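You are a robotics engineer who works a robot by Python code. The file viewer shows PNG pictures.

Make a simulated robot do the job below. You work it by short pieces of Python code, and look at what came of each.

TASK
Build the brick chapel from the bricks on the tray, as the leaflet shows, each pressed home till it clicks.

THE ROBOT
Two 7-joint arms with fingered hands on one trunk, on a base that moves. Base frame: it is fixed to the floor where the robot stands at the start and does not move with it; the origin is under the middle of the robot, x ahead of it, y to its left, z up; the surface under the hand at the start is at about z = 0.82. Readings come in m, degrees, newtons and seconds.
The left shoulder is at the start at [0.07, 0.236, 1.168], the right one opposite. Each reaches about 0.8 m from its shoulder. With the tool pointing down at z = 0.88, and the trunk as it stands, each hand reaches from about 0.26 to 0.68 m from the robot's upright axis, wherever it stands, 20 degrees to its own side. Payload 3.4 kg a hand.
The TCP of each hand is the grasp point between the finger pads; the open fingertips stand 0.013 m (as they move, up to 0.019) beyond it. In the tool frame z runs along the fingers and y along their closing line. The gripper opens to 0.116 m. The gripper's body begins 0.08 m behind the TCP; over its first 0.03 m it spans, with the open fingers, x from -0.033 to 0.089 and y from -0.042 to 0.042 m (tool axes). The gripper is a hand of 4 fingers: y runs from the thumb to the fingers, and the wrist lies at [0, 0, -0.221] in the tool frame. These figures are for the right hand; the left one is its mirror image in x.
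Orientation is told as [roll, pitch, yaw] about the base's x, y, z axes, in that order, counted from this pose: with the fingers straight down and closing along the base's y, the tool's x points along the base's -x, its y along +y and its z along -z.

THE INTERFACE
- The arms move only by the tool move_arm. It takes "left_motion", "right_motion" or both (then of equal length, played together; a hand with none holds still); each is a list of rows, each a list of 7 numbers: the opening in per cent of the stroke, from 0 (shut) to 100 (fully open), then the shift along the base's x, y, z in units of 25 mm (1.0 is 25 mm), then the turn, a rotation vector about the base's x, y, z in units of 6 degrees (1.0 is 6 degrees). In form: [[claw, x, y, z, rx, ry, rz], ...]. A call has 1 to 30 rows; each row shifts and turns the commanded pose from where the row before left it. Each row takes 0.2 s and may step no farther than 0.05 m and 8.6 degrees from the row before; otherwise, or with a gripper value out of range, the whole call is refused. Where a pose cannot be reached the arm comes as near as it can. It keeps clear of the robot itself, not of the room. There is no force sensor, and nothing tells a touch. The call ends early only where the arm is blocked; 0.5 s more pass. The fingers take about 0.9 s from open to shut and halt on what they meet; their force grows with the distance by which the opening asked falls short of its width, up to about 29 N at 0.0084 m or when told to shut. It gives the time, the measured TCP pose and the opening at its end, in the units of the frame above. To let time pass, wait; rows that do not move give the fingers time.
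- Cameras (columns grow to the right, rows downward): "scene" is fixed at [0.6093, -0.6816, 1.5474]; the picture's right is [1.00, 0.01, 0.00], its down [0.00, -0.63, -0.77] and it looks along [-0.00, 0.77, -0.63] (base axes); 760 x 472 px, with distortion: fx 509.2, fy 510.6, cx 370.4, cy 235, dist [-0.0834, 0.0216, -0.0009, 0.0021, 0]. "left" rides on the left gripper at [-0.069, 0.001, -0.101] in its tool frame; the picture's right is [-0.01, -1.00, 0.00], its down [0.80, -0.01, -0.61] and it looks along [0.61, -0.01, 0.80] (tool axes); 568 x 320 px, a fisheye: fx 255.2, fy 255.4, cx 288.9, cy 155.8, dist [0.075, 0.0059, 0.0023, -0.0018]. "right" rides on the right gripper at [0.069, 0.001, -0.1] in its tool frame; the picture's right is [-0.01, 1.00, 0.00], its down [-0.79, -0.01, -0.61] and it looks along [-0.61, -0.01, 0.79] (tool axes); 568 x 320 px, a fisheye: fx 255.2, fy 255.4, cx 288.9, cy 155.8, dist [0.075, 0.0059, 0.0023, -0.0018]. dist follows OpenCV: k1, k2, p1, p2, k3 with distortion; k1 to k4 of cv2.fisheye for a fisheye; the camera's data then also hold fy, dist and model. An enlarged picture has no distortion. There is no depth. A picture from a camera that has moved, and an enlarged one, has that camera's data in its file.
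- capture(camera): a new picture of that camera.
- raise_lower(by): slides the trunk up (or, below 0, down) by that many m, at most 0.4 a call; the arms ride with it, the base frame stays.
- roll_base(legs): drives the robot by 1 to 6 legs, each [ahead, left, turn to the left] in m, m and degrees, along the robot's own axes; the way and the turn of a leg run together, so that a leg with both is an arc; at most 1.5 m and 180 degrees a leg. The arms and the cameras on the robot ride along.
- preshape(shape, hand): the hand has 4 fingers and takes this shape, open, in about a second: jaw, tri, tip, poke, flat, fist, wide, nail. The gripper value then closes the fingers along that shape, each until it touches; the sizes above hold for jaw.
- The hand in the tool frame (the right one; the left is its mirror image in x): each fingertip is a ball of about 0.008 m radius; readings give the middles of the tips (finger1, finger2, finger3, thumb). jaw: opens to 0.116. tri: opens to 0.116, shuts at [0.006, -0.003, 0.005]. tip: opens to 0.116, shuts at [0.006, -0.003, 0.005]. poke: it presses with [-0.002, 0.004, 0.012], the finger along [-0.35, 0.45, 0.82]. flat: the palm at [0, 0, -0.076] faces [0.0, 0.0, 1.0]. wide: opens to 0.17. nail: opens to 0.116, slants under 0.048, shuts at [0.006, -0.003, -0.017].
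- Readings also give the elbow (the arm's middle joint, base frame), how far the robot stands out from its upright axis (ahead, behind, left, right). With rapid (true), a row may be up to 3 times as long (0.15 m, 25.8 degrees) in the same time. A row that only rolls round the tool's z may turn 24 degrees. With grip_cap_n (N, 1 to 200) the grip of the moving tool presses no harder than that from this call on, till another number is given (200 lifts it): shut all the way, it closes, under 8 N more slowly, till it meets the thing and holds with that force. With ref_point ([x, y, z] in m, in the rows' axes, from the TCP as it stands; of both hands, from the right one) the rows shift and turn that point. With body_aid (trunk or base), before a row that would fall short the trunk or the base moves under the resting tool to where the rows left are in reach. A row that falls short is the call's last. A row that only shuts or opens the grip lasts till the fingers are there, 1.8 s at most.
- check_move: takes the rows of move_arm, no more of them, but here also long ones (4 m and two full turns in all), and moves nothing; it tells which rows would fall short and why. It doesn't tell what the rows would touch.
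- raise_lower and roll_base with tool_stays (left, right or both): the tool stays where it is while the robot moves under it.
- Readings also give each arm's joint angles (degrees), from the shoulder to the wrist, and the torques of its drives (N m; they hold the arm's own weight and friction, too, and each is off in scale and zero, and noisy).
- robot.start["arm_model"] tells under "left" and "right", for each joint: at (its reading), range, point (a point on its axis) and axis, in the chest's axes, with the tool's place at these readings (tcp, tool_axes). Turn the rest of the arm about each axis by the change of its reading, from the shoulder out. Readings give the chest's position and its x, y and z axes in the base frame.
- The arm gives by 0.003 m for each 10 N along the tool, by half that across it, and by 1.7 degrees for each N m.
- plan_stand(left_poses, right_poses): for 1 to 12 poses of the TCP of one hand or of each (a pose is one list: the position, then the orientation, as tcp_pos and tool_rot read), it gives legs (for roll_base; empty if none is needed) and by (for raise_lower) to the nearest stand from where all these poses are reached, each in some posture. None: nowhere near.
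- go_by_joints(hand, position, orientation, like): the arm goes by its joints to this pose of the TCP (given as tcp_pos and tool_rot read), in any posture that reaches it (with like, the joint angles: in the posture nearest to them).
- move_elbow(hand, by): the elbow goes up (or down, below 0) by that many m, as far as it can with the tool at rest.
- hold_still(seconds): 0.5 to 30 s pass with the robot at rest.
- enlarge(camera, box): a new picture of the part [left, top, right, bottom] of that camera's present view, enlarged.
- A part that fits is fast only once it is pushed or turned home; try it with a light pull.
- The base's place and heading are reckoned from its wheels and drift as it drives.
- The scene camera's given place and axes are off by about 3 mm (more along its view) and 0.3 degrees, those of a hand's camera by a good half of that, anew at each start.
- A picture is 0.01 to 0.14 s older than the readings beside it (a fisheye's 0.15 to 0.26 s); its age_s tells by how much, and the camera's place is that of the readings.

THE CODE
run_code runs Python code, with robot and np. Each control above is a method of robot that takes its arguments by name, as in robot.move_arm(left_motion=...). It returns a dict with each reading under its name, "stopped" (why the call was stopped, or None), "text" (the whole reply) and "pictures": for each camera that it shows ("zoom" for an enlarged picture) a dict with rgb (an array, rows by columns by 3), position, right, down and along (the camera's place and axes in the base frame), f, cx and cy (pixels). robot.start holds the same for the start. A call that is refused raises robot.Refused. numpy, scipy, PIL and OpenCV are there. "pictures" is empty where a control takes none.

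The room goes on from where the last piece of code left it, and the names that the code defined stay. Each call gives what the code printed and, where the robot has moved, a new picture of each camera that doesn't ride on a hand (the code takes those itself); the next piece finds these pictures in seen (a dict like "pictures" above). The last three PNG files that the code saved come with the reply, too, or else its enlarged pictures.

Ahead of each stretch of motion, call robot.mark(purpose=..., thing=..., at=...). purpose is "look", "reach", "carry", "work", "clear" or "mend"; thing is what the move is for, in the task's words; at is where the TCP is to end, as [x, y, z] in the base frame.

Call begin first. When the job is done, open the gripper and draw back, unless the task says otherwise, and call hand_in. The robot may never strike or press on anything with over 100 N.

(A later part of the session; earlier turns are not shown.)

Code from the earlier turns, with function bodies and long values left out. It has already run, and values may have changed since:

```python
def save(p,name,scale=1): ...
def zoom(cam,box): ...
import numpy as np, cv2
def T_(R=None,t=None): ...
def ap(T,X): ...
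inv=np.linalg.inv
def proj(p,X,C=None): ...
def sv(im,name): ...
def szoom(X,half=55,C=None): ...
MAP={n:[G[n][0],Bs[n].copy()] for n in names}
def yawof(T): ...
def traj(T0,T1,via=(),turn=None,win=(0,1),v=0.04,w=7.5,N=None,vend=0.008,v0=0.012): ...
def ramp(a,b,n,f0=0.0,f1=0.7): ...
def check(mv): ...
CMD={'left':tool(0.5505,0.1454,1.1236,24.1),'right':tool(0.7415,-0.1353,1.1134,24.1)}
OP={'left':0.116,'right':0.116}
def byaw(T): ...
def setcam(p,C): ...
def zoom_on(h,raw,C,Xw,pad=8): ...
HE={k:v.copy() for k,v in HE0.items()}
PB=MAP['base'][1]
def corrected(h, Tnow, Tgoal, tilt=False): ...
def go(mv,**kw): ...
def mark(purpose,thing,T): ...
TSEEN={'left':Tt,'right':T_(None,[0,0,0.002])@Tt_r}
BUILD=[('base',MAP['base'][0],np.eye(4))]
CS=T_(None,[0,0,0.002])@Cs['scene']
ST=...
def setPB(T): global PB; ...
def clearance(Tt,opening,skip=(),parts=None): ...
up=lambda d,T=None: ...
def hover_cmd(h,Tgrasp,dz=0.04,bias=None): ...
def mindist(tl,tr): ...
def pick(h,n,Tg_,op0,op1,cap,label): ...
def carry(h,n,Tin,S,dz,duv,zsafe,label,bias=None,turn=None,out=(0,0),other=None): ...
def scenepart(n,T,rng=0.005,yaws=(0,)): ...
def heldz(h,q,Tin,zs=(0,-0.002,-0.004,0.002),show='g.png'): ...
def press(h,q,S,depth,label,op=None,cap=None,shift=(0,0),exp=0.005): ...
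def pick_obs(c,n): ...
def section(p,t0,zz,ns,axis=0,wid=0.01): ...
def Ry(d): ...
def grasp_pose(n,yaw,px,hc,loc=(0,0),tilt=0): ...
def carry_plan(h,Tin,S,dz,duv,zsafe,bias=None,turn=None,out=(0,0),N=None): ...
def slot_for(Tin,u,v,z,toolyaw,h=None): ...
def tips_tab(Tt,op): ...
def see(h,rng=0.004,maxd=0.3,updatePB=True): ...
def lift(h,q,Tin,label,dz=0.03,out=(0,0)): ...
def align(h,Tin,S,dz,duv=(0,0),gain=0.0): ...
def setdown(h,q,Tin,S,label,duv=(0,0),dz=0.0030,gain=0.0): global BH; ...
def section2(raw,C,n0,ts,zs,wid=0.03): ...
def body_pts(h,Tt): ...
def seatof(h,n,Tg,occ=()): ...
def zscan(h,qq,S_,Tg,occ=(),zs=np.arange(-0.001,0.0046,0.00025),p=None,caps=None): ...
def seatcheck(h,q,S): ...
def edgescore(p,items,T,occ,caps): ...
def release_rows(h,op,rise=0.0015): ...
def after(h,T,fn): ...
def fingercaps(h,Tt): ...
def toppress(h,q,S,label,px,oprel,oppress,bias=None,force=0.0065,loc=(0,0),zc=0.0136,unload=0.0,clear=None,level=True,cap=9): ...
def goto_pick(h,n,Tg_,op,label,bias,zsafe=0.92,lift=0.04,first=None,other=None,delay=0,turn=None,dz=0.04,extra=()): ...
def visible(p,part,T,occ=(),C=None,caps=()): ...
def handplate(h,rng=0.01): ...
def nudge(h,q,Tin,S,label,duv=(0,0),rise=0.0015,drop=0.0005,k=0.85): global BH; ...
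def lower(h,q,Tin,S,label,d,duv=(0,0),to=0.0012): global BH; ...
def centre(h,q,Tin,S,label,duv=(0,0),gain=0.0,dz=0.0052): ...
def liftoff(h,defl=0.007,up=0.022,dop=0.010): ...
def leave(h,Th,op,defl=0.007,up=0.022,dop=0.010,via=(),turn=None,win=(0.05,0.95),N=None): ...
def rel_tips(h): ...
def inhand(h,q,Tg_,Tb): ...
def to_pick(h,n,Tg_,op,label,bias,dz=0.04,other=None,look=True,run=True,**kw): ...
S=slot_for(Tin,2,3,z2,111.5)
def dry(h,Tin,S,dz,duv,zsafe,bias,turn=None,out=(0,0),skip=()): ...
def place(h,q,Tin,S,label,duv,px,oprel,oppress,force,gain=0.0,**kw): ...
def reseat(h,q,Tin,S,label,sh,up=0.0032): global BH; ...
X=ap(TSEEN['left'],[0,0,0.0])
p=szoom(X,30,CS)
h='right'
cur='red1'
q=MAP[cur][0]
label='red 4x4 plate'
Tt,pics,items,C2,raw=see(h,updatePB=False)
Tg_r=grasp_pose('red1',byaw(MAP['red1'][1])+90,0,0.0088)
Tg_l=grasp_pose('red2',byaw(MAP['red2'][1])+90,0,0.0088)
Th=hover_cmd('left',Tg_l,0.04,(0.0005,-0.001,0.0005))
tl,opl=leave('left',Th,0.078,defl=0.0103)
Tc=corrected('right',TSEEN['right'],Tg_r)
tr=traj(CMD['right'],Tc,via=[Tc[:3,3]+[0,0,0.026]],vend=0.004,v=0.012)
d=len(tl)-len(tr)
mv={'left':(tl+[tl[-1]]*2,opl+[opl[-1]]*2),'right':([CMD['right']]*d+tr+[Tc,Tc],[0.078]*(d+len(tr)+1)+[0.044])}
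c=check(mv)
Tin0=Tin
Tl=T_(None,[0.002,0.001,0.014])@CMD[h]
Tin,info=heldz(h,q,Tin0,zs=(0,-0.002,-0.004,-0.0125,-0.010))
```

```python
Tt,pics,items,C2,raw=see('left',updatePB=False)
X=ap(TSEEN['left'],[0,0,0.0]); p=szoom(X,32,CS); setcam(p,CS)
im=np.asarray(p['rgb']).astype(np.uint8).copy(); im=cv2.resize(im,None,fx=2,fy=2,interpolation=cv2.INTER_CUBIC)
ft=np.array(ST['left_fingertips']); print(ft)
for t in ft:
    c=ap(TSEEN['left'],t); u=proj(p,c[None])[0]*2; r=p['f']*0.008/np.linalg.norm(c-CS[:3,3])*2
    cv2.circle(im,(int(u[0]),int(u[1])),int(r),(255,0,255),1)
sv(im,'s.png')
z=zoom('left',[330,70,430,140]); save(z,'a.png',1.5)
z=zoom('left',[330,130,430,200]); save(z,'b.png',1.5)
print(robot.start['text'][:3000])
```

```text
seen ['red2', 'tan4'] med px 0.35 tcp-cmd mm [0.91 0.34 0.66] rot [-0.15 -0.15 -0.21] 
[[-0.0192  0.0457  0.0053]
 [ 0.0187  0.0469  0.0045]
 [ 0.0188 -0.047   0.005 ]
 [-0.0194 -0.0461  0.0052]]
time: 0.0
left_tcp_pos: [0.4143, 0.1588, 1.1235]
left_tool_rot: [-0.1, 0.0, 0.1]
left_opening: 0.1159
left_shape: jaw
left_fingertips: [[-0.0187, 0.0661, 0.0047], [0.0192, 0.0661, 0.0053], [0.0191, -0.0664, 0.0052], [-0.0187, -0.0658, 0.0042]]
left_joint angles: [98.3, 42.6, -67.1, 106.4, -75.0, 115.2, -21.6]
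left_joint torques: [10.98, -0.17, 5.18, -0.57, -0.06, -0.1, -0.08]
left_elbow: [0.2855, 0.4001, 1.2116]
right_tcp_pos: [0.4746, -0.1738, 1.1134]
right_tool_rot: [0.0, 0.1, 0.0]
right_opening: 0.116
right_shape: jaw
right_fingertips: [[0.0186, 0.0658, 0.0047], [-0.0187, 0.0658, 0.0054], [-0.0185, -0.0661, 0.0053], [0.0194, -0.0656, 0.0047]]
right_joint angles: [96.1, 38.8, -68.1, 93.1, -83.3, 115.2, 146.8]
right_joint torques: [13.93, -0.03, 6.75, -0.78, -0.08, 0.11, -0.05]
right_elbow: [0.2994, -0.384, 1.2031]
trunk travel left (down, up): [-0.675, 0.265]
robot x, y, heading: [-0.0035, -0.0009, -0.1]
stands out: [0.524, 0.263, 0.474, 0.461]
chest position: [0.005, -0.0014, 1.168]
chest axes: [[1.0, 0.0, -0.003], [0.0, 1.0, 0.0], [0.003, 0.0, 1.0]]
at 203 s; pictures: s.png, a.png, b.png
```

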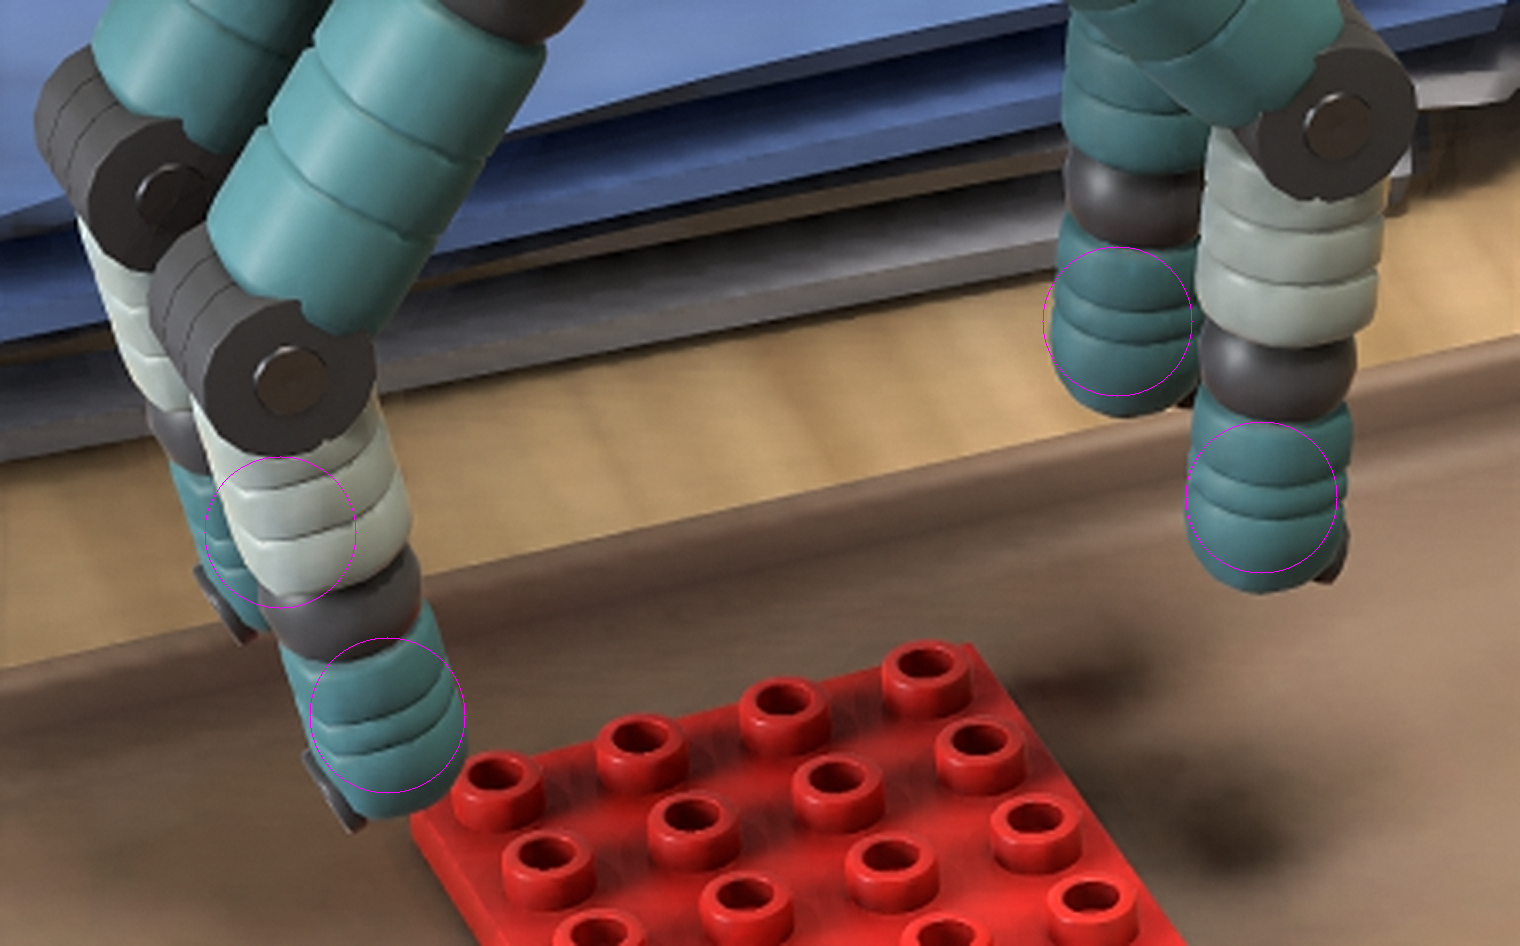

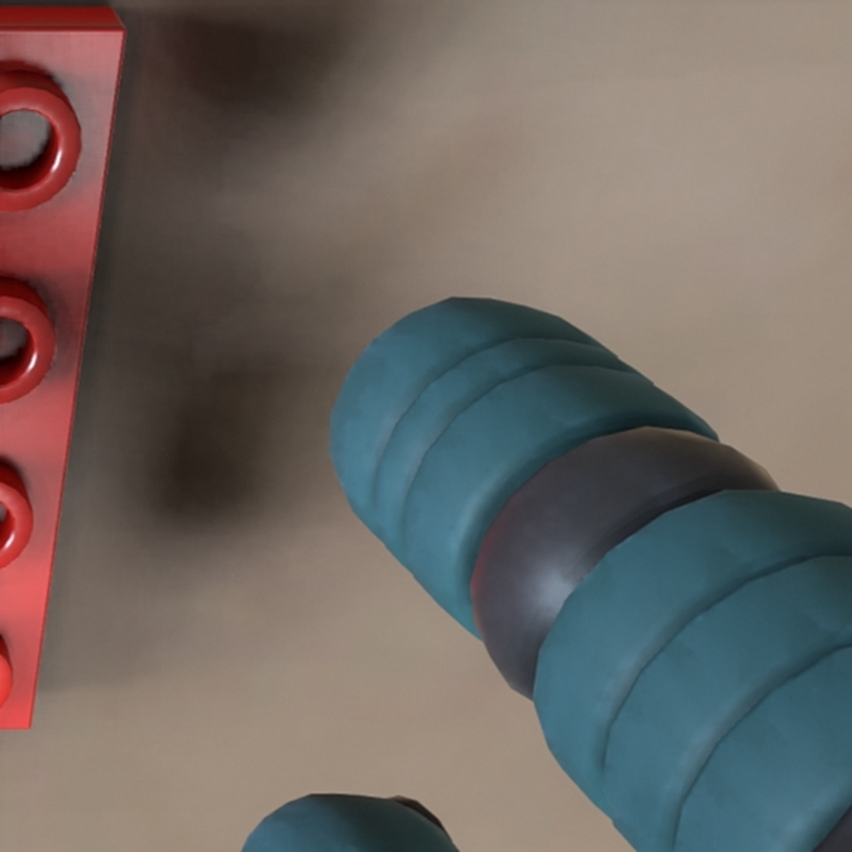

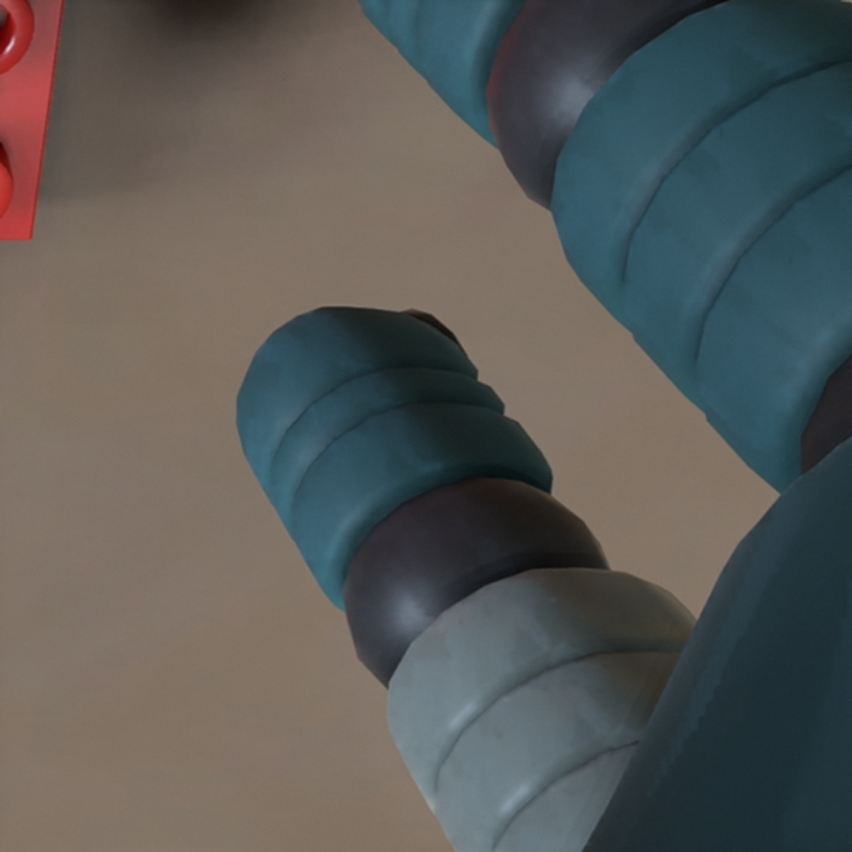

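```python
np.set_printoptions(suppress=True,precision=4)
print(HE['left'],HE['right'])
def tipview(h,name,ft=None):
    raw=robot.capture(camera=h)['pictures'][h]; C=HE[h]; ft=np.array(ST[h+'_fingertips']) if ft is None else ft; ims=[]
    for t in ft:
        X=t+0.012*np.array([[a,b,c] for a in(-1,1) for b in(-1,1) for c in(-1,1)])
        p=zoom_on(h,raw,C,X,pad=0); im=np.asarray(p['rgb']).astype(np.uint8).copy()
        v=t-C[:3,3]; L=np.linalg.norm(v); v/=L; e1=np.cross(v,[0,0,1.]); e1/=np.linalg.norm(e1); e2=np.cross(v,e1)
        ring=np.array([t+0.008*(np.cos(a)*e1+np.sin(a)*e2) for a in np.linspace(0,2*np.pi,60)])
        for u in proj(p,ring): cv2.circle(im,(int(round(u[0])),int(round(u[1]))),1,(255,0,255),-1)
        ims.append(cv2.resize(im,(400,400)))
    sv(np.hstack(ims),name)
tipview('left','a.png',np.array([[-0.019,0.047,0.005],[0.019,0.047,0.005],[0.019,-0.047,0.005],[-0.019,-0.047,0.005]]))
tipview('right','b.png',np.array([[-0.019,0.030,0.005],[0.019,0.030,0.005],[0.019,-0.030,0.005],[-0.019,-0.030,0.005]]))
```

```text
[[-0.0086  0.7948  0.6068 -0.0676]
 [-1.     -0.0075 -0.0042  0.0015]
 [ 0.0012 -0.6068  0.7948 -0.1006]
 [ 0.      0.      0.      1.    ]] [[-0.0086 -0.7952 -0.6062  0.069 ]
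 [ 1.     -0.0068 -0.0052  0.0006]
 [ 0.     -0.6063  0.7953 -0.1004]
 [ 0.      0.      0.      1.    ]]
at 203 s; pictures: a.png, b.png
```

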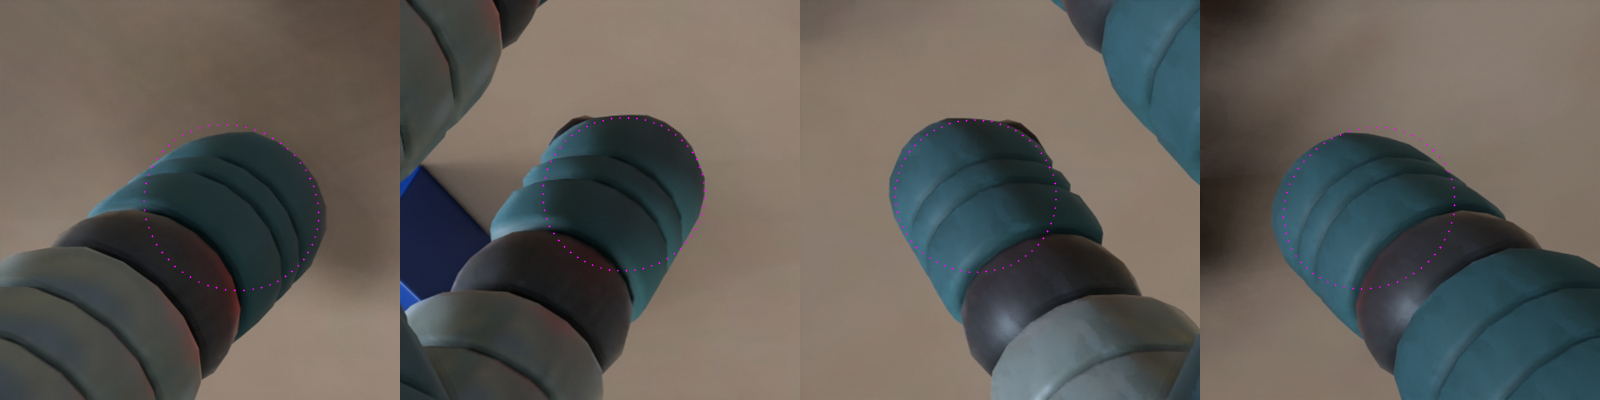

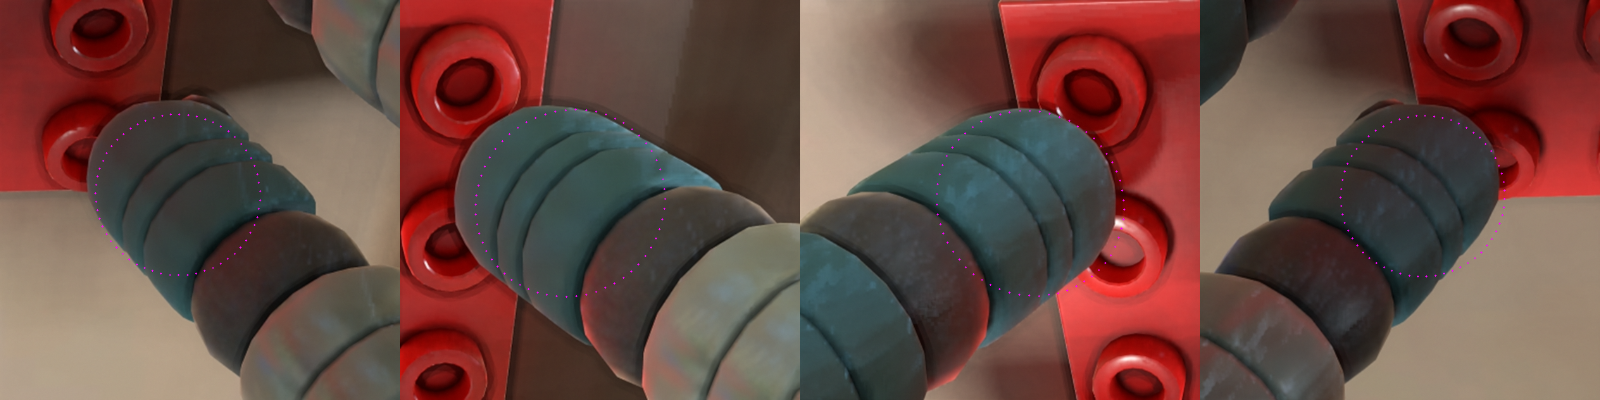

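```python
mark('mend','red 4x4 plate',CMD['left'])
r=robot.preshape(shape='nail',hand='left'); print(r['stopped'],r['left_opening'],r['left_fingertips'])
OP['left']=0.116
go({'left':([CMD['left']]*2,[0.09,0.070])})
print(ST['left_fingertips'])
X=ap(TSEEN['left'],[0,0,0.0]); p=szoom(X,32,CS); save(p,'s.png',2)
raw=robot.capture(camera='left')['pictures']['left']; save(raw,'r.png',1.5)
```

```text
None 0.1161 [[-0.0195, 0.0658, 0.005], [0.0191, 0.0653, 0.0048], [0.0192, -0.0641, 0.0048], [-0.0196, -0.0664, 0.0053]]
left t=206.2 rows 2 read-cmd mm [-0.7 -2.3  2.4] deg [-0.3 -0.1 -0.3] open 0.0699 q [61.6, 83.0, -72.3, 112.0, -97.0, 81.3, 31.0]
[[-0.0188, 0.043, 0.0027], [0.0195, 0.042, 0.0024], [0.0194, -0.0435, 0.0033], [-0.0198, -0.0432, 0.0036]]
at 206 s; pictures: scene, s.png, r.png
```

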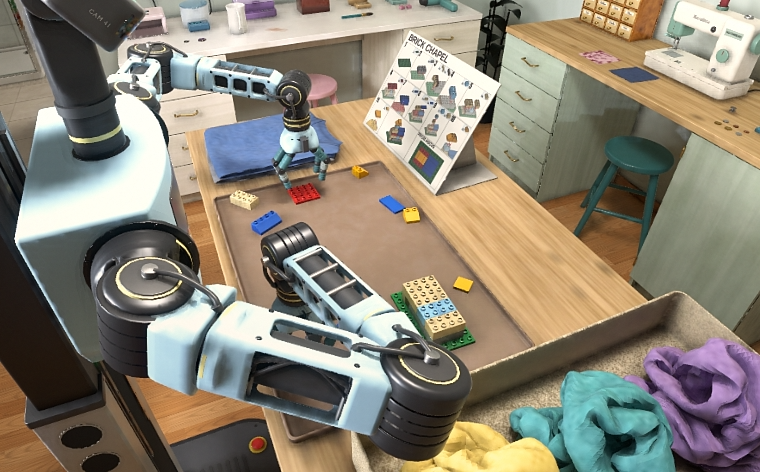

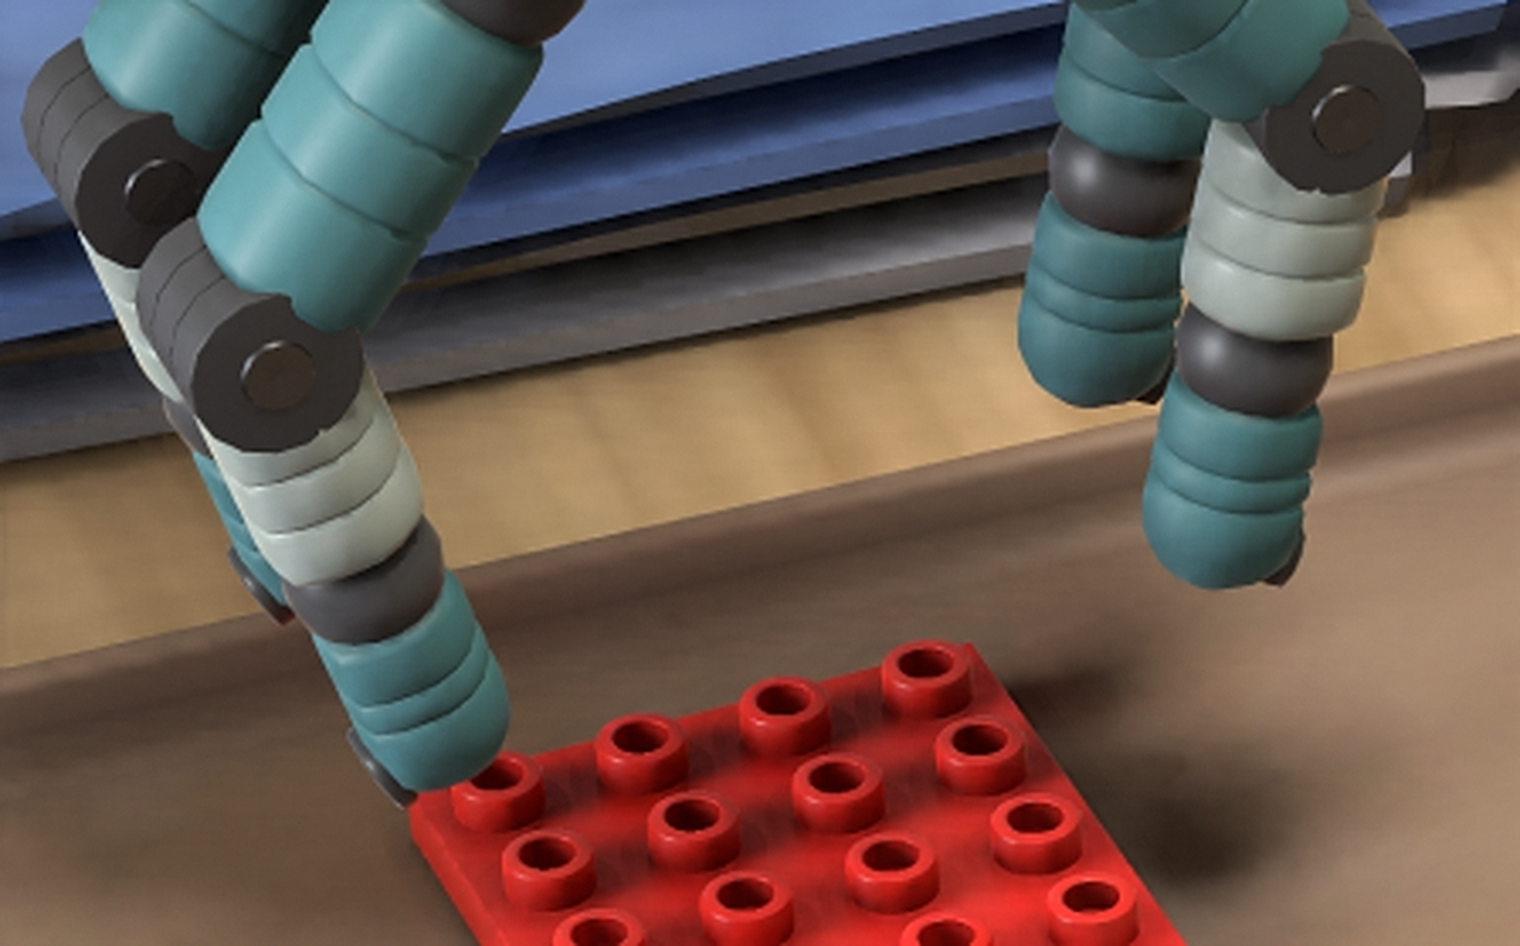

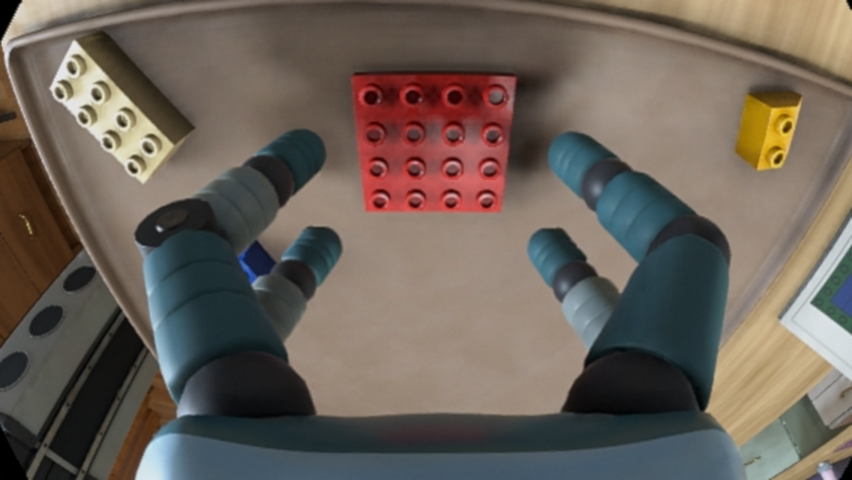

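```python
def profile(h,name,x0=0.019,yr=(-0.062,0.062),zr=(-0.05,0.03),s=12000,ft=None):
    X=ap(TSEEN[h],[0,0,-0.008]); p=szoom(X,34,CS); setcam(p,CS)
    ys=np.arange(yr[0],yr[1],1/s); zs=np.arange(zr[0],zr[1],1/s); Y,Z=np.meshgrid(ys,zs)
    W=ap(TSEEN[h],np.c_[np.full(Y.size,x0),Y.ravel(),Z.ravel()]); uv=proj(p,W).astype(np.float32)
    im=cv2.remap(np.asarray(p['rgb']).astype(np.uint8),uv[:,0].reshape(Y.shape),uv[:,1].reshape(Y.shape),cv2.INTER_CUBIC)
    px=lambda y,z:(int(round((y-yr[0])*s)),int(round((z-zr[0])*s)))
    for y in np.arange(-0.06,0.061,0.005):
        for z in np.arange(-0.05,0.031,0.005): cv2.circle(im,px(y,z),2 if (round(y*1000)%10==0 and round(z*1000)%10==0) else 1,(255,255,0) if abs(z)<1e-6 or abs(y)<1e-6 else (255,255,255),-1)
    for t in np.array(ST[h+'_fingertips']) if ft is None else ft:
        if abs(t[0]-x0)<0.005: cv2.circle(im,px(t[1],t[2]),4,(255,0,255),-1)
    sv(im,name); return p
p=profile('left','a.png')
mark('mend','red 4x4 plate',CMD['left'])
go({'left':([CMD['left']],[0.052])})
print(ST['left_fingertips'])
p=profile('left','b.png'); save(p,'s.png',2)
```

```text
left t=207.6 rows 1 read-cmd mm [-0.7 -2.3  2.4] deg [-0.3 -0.1 -0.3] open 0.0523 q [61.6, 83.0, -72.3, 112.0, -97.0, 81.3, 31.0]
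[[-0.0187, 0.0307, -0.01], [0.0189, 0.0323, -0.0097], [0.0184, -0.0308, -0.0108], [-0.0188, -0.0312, -0.0107]]
at 208 s; pictures: scene, a.png, b.png, s.png
```

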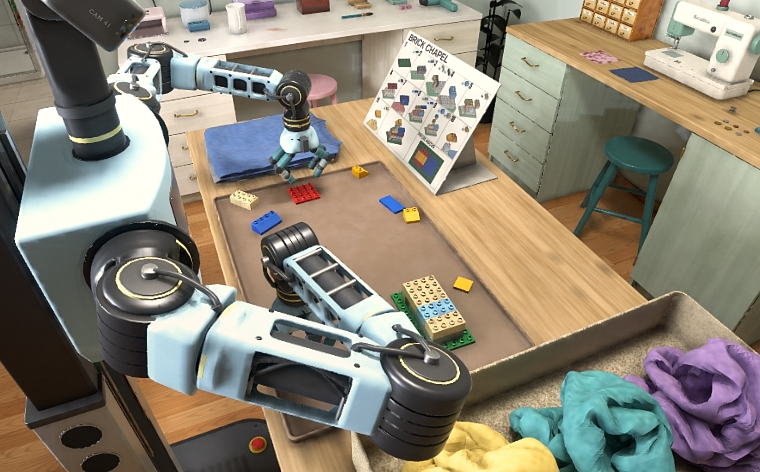

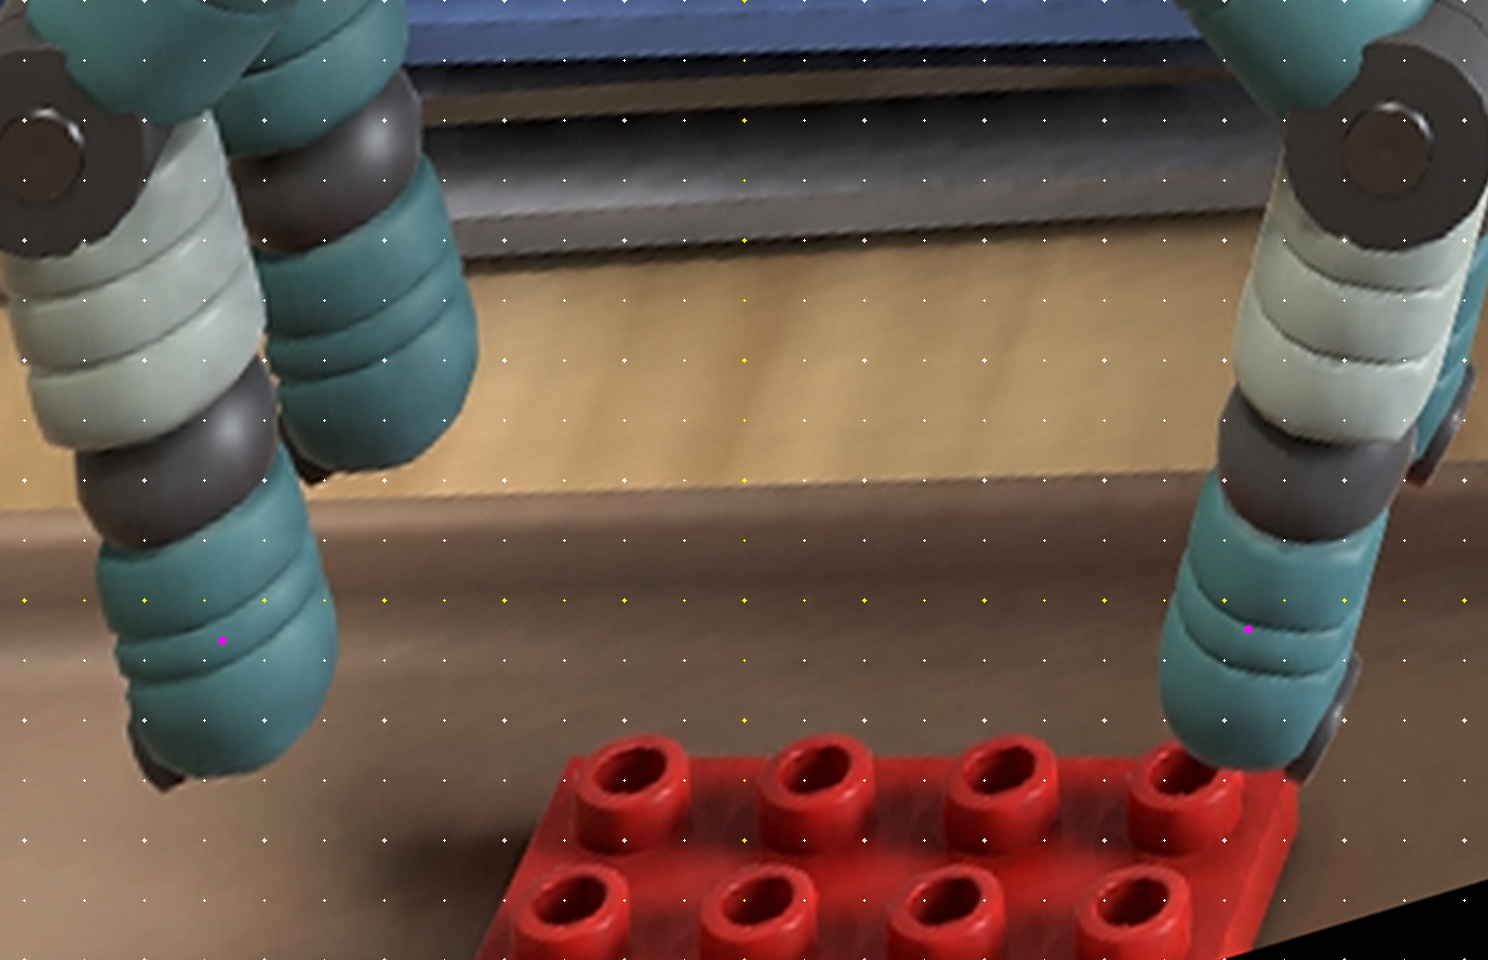

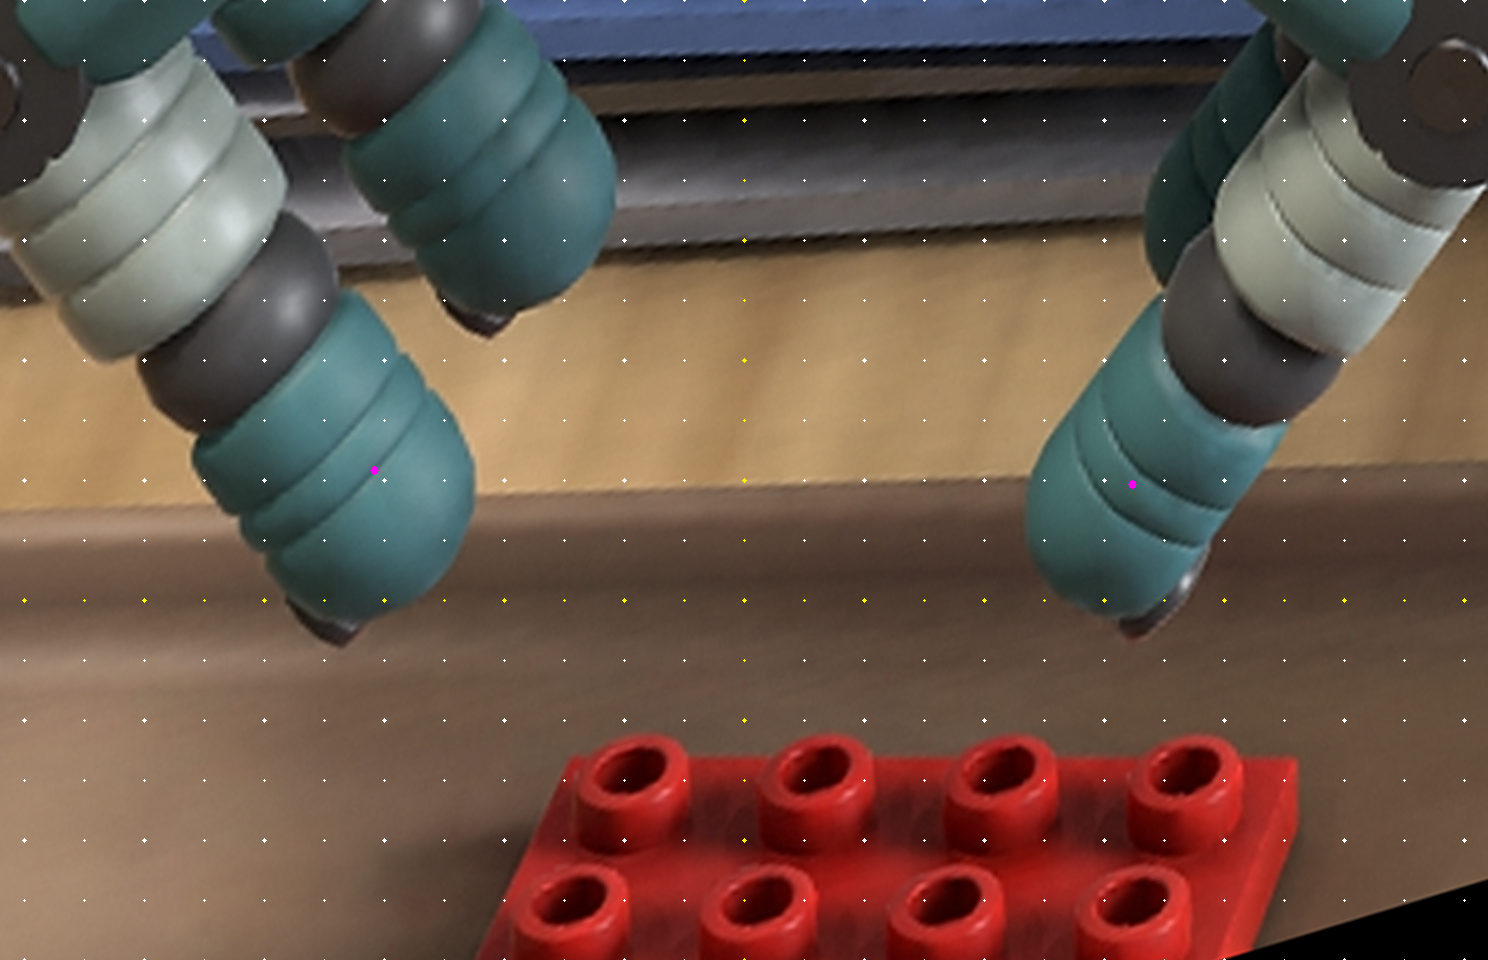

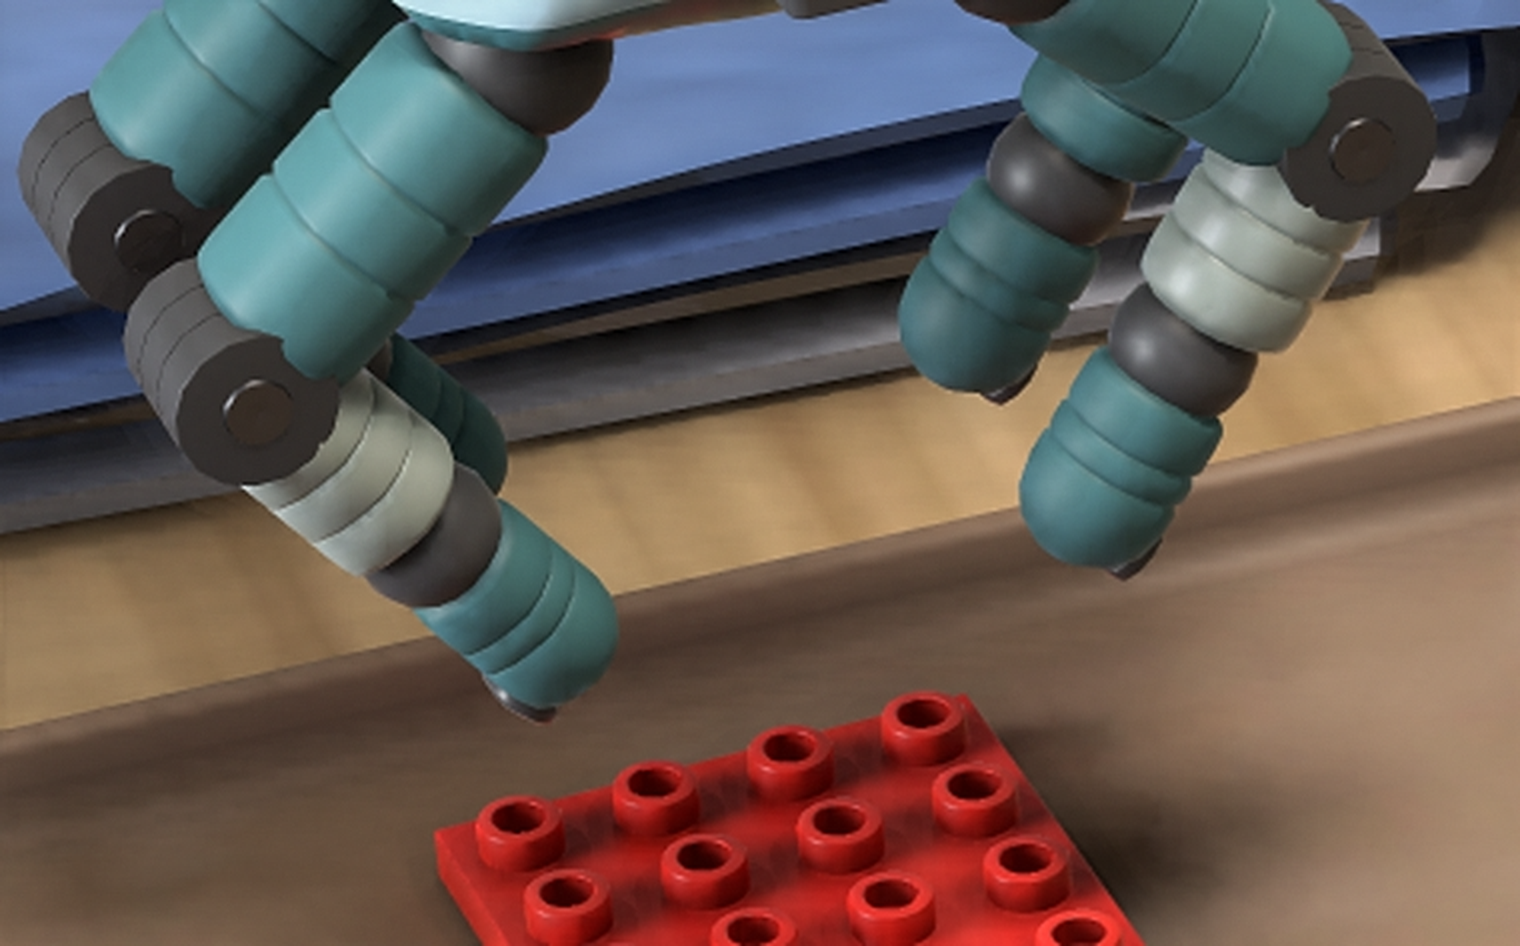

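```python
h='left'; cur='red2'; q=MAP[cur][0]
mark('mend','red 4x4 plate',CMD['left'])
r=robot.preshape(shape='jaw',hand='left'); OP['left']=0.116
Tg_l=grasp_pose('red2',byaw(MAP['red2'][1])+90,0,0.0112)
Tc=corrected('left',TSEEN['left'],Tg_l)
tl=traj(CMD['left'],Tc,via=[Tc[:3,3]+[0,0,0.026]],vend=0.004,v=0.012)
mv={'left':(tl,ramp(0.116,0.072,len(tl),0,0.8))}; print(mv['left'][1])
c=check(mv); assert c.startswith('every')
mark('reach',label,Tc); go(mv,grip_cap_n=2)
TSEEN[h]=Tg_l
Tin,info=inhand(h,q,Tg_l,MAP[cur][1]); TSEEN[h]=MAP[cur][1]@inv(Tin); print('tcp-cmd',(TSEEN[h][:3,3]-CMD[h][:3,3])*1e3)
p=profile('left','b.png')
```

```text
[np.float64(0.10225000000000001), np.float64(0.0885), np.float64(0.07475), np.float64(0.072)]
left t=209.9 rows 4 read-cmd mm [-0.3 -0.1  1. ] deg [0.1 0.2 0. ] open 0.0737 q [57.8, 81.1, -74.7, 110.1, -100.6, 76.1, 32.1]
[[-0.0192, 0.0445, 0.005], [0.0195, 0.0452, 0.0052], [0.0197, -0.0451, 0.0051], [-0.0185, -0.0439, 0.0049]] [6.77, 5.19, 5.53, 1.3, -0.06, -0.09, -0.09]
in hand pos mm [ -1.07  -0.43 -15.06] rpy [  0.07  -0.11 -90.19] {'n': 786, 'med': 0.065, 'inl': 0.93}
tcp-cmd [ 0.0591  1.1345 -0.4893]
at 210 s; pictures: scene, g.png, b.png
```

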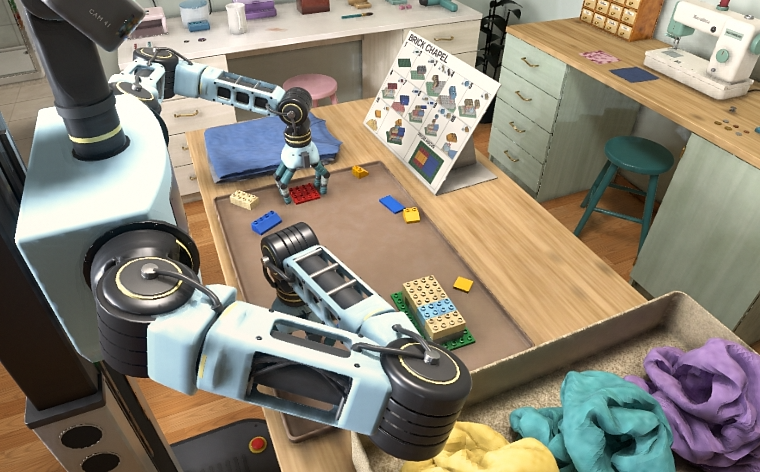

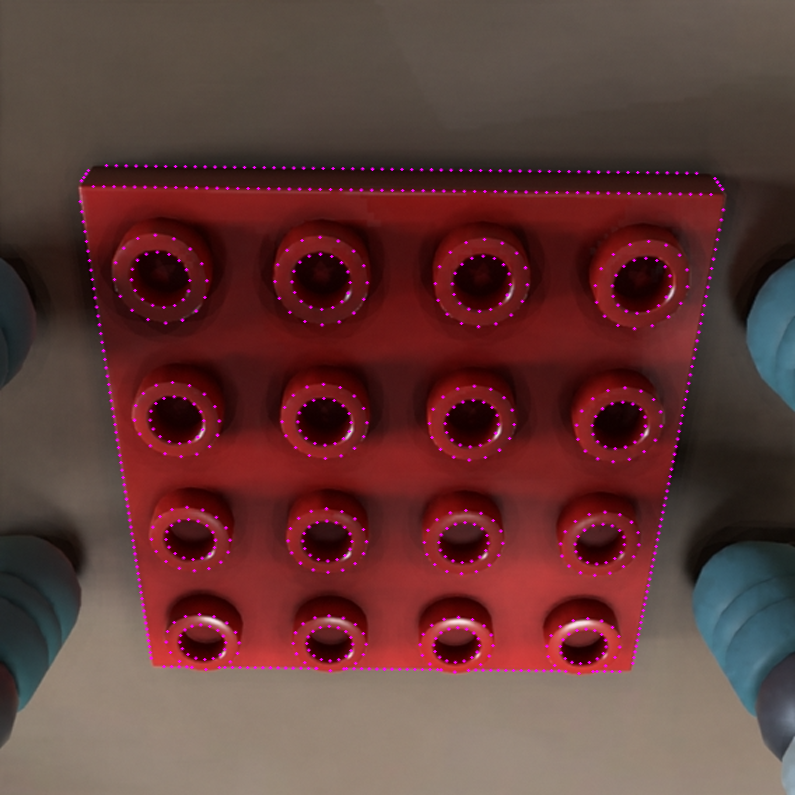

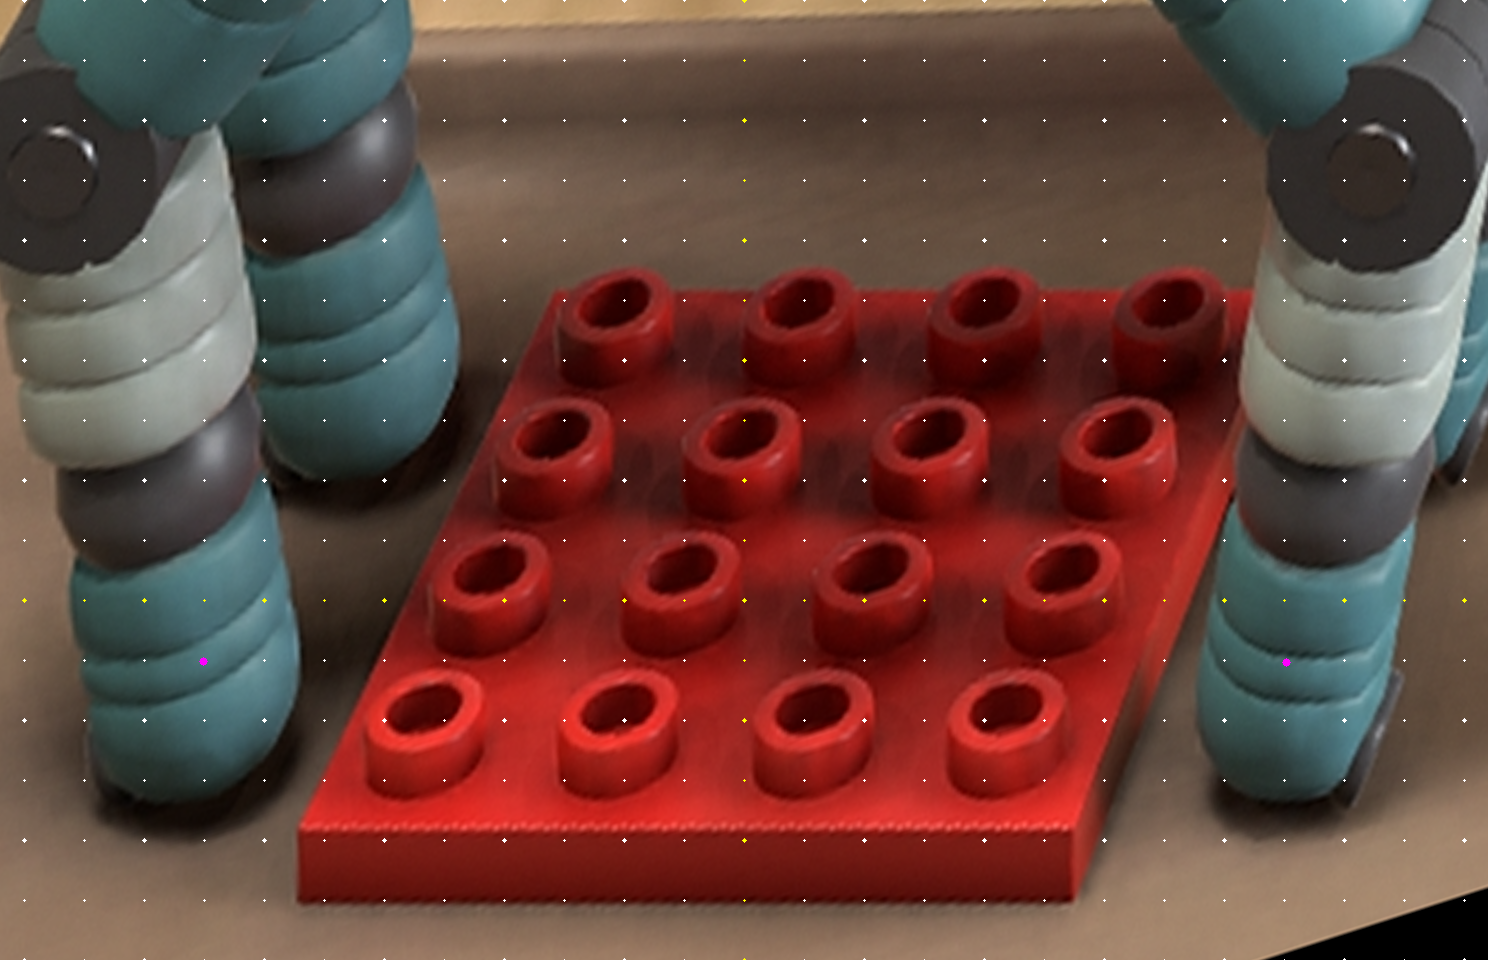

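```python
mark('reach',label,CMD[h]); go({h:([CMD[h]],[0.048])},grip_cap_n=2)
Tin,info=inhand(h,q,TSEEN[h],MAP[cur][1])
p=profile('left','b.png')
```

```text
left t=210.6 rows 1 read-cmd mm [-1.2 -1.8  1.9] deg [0.2 0.1 0. ] open 0.0601 q [57.8, 81.2, -74.7, 110.1, -100.6, 76.2, 32.1]
[[-0.0186, 0.0377, 0.0049], [0.0197, 0.038, 0.0049], [0.0198, -0.0379, 0.0049], [-0.0179, -0.0381, 0.005]] [6.06, 4.29, 5.08, 1.1, -0.09, -0.07, -0.05]
in hand pos mm [ -0.79   0.48 -15.85] rpy [  0.15   0.02 -89.83] {'n': 739, 'med': 0.07, 'inl': 0.93}
at 211 s; pictures: scene, g.png, b.png
```

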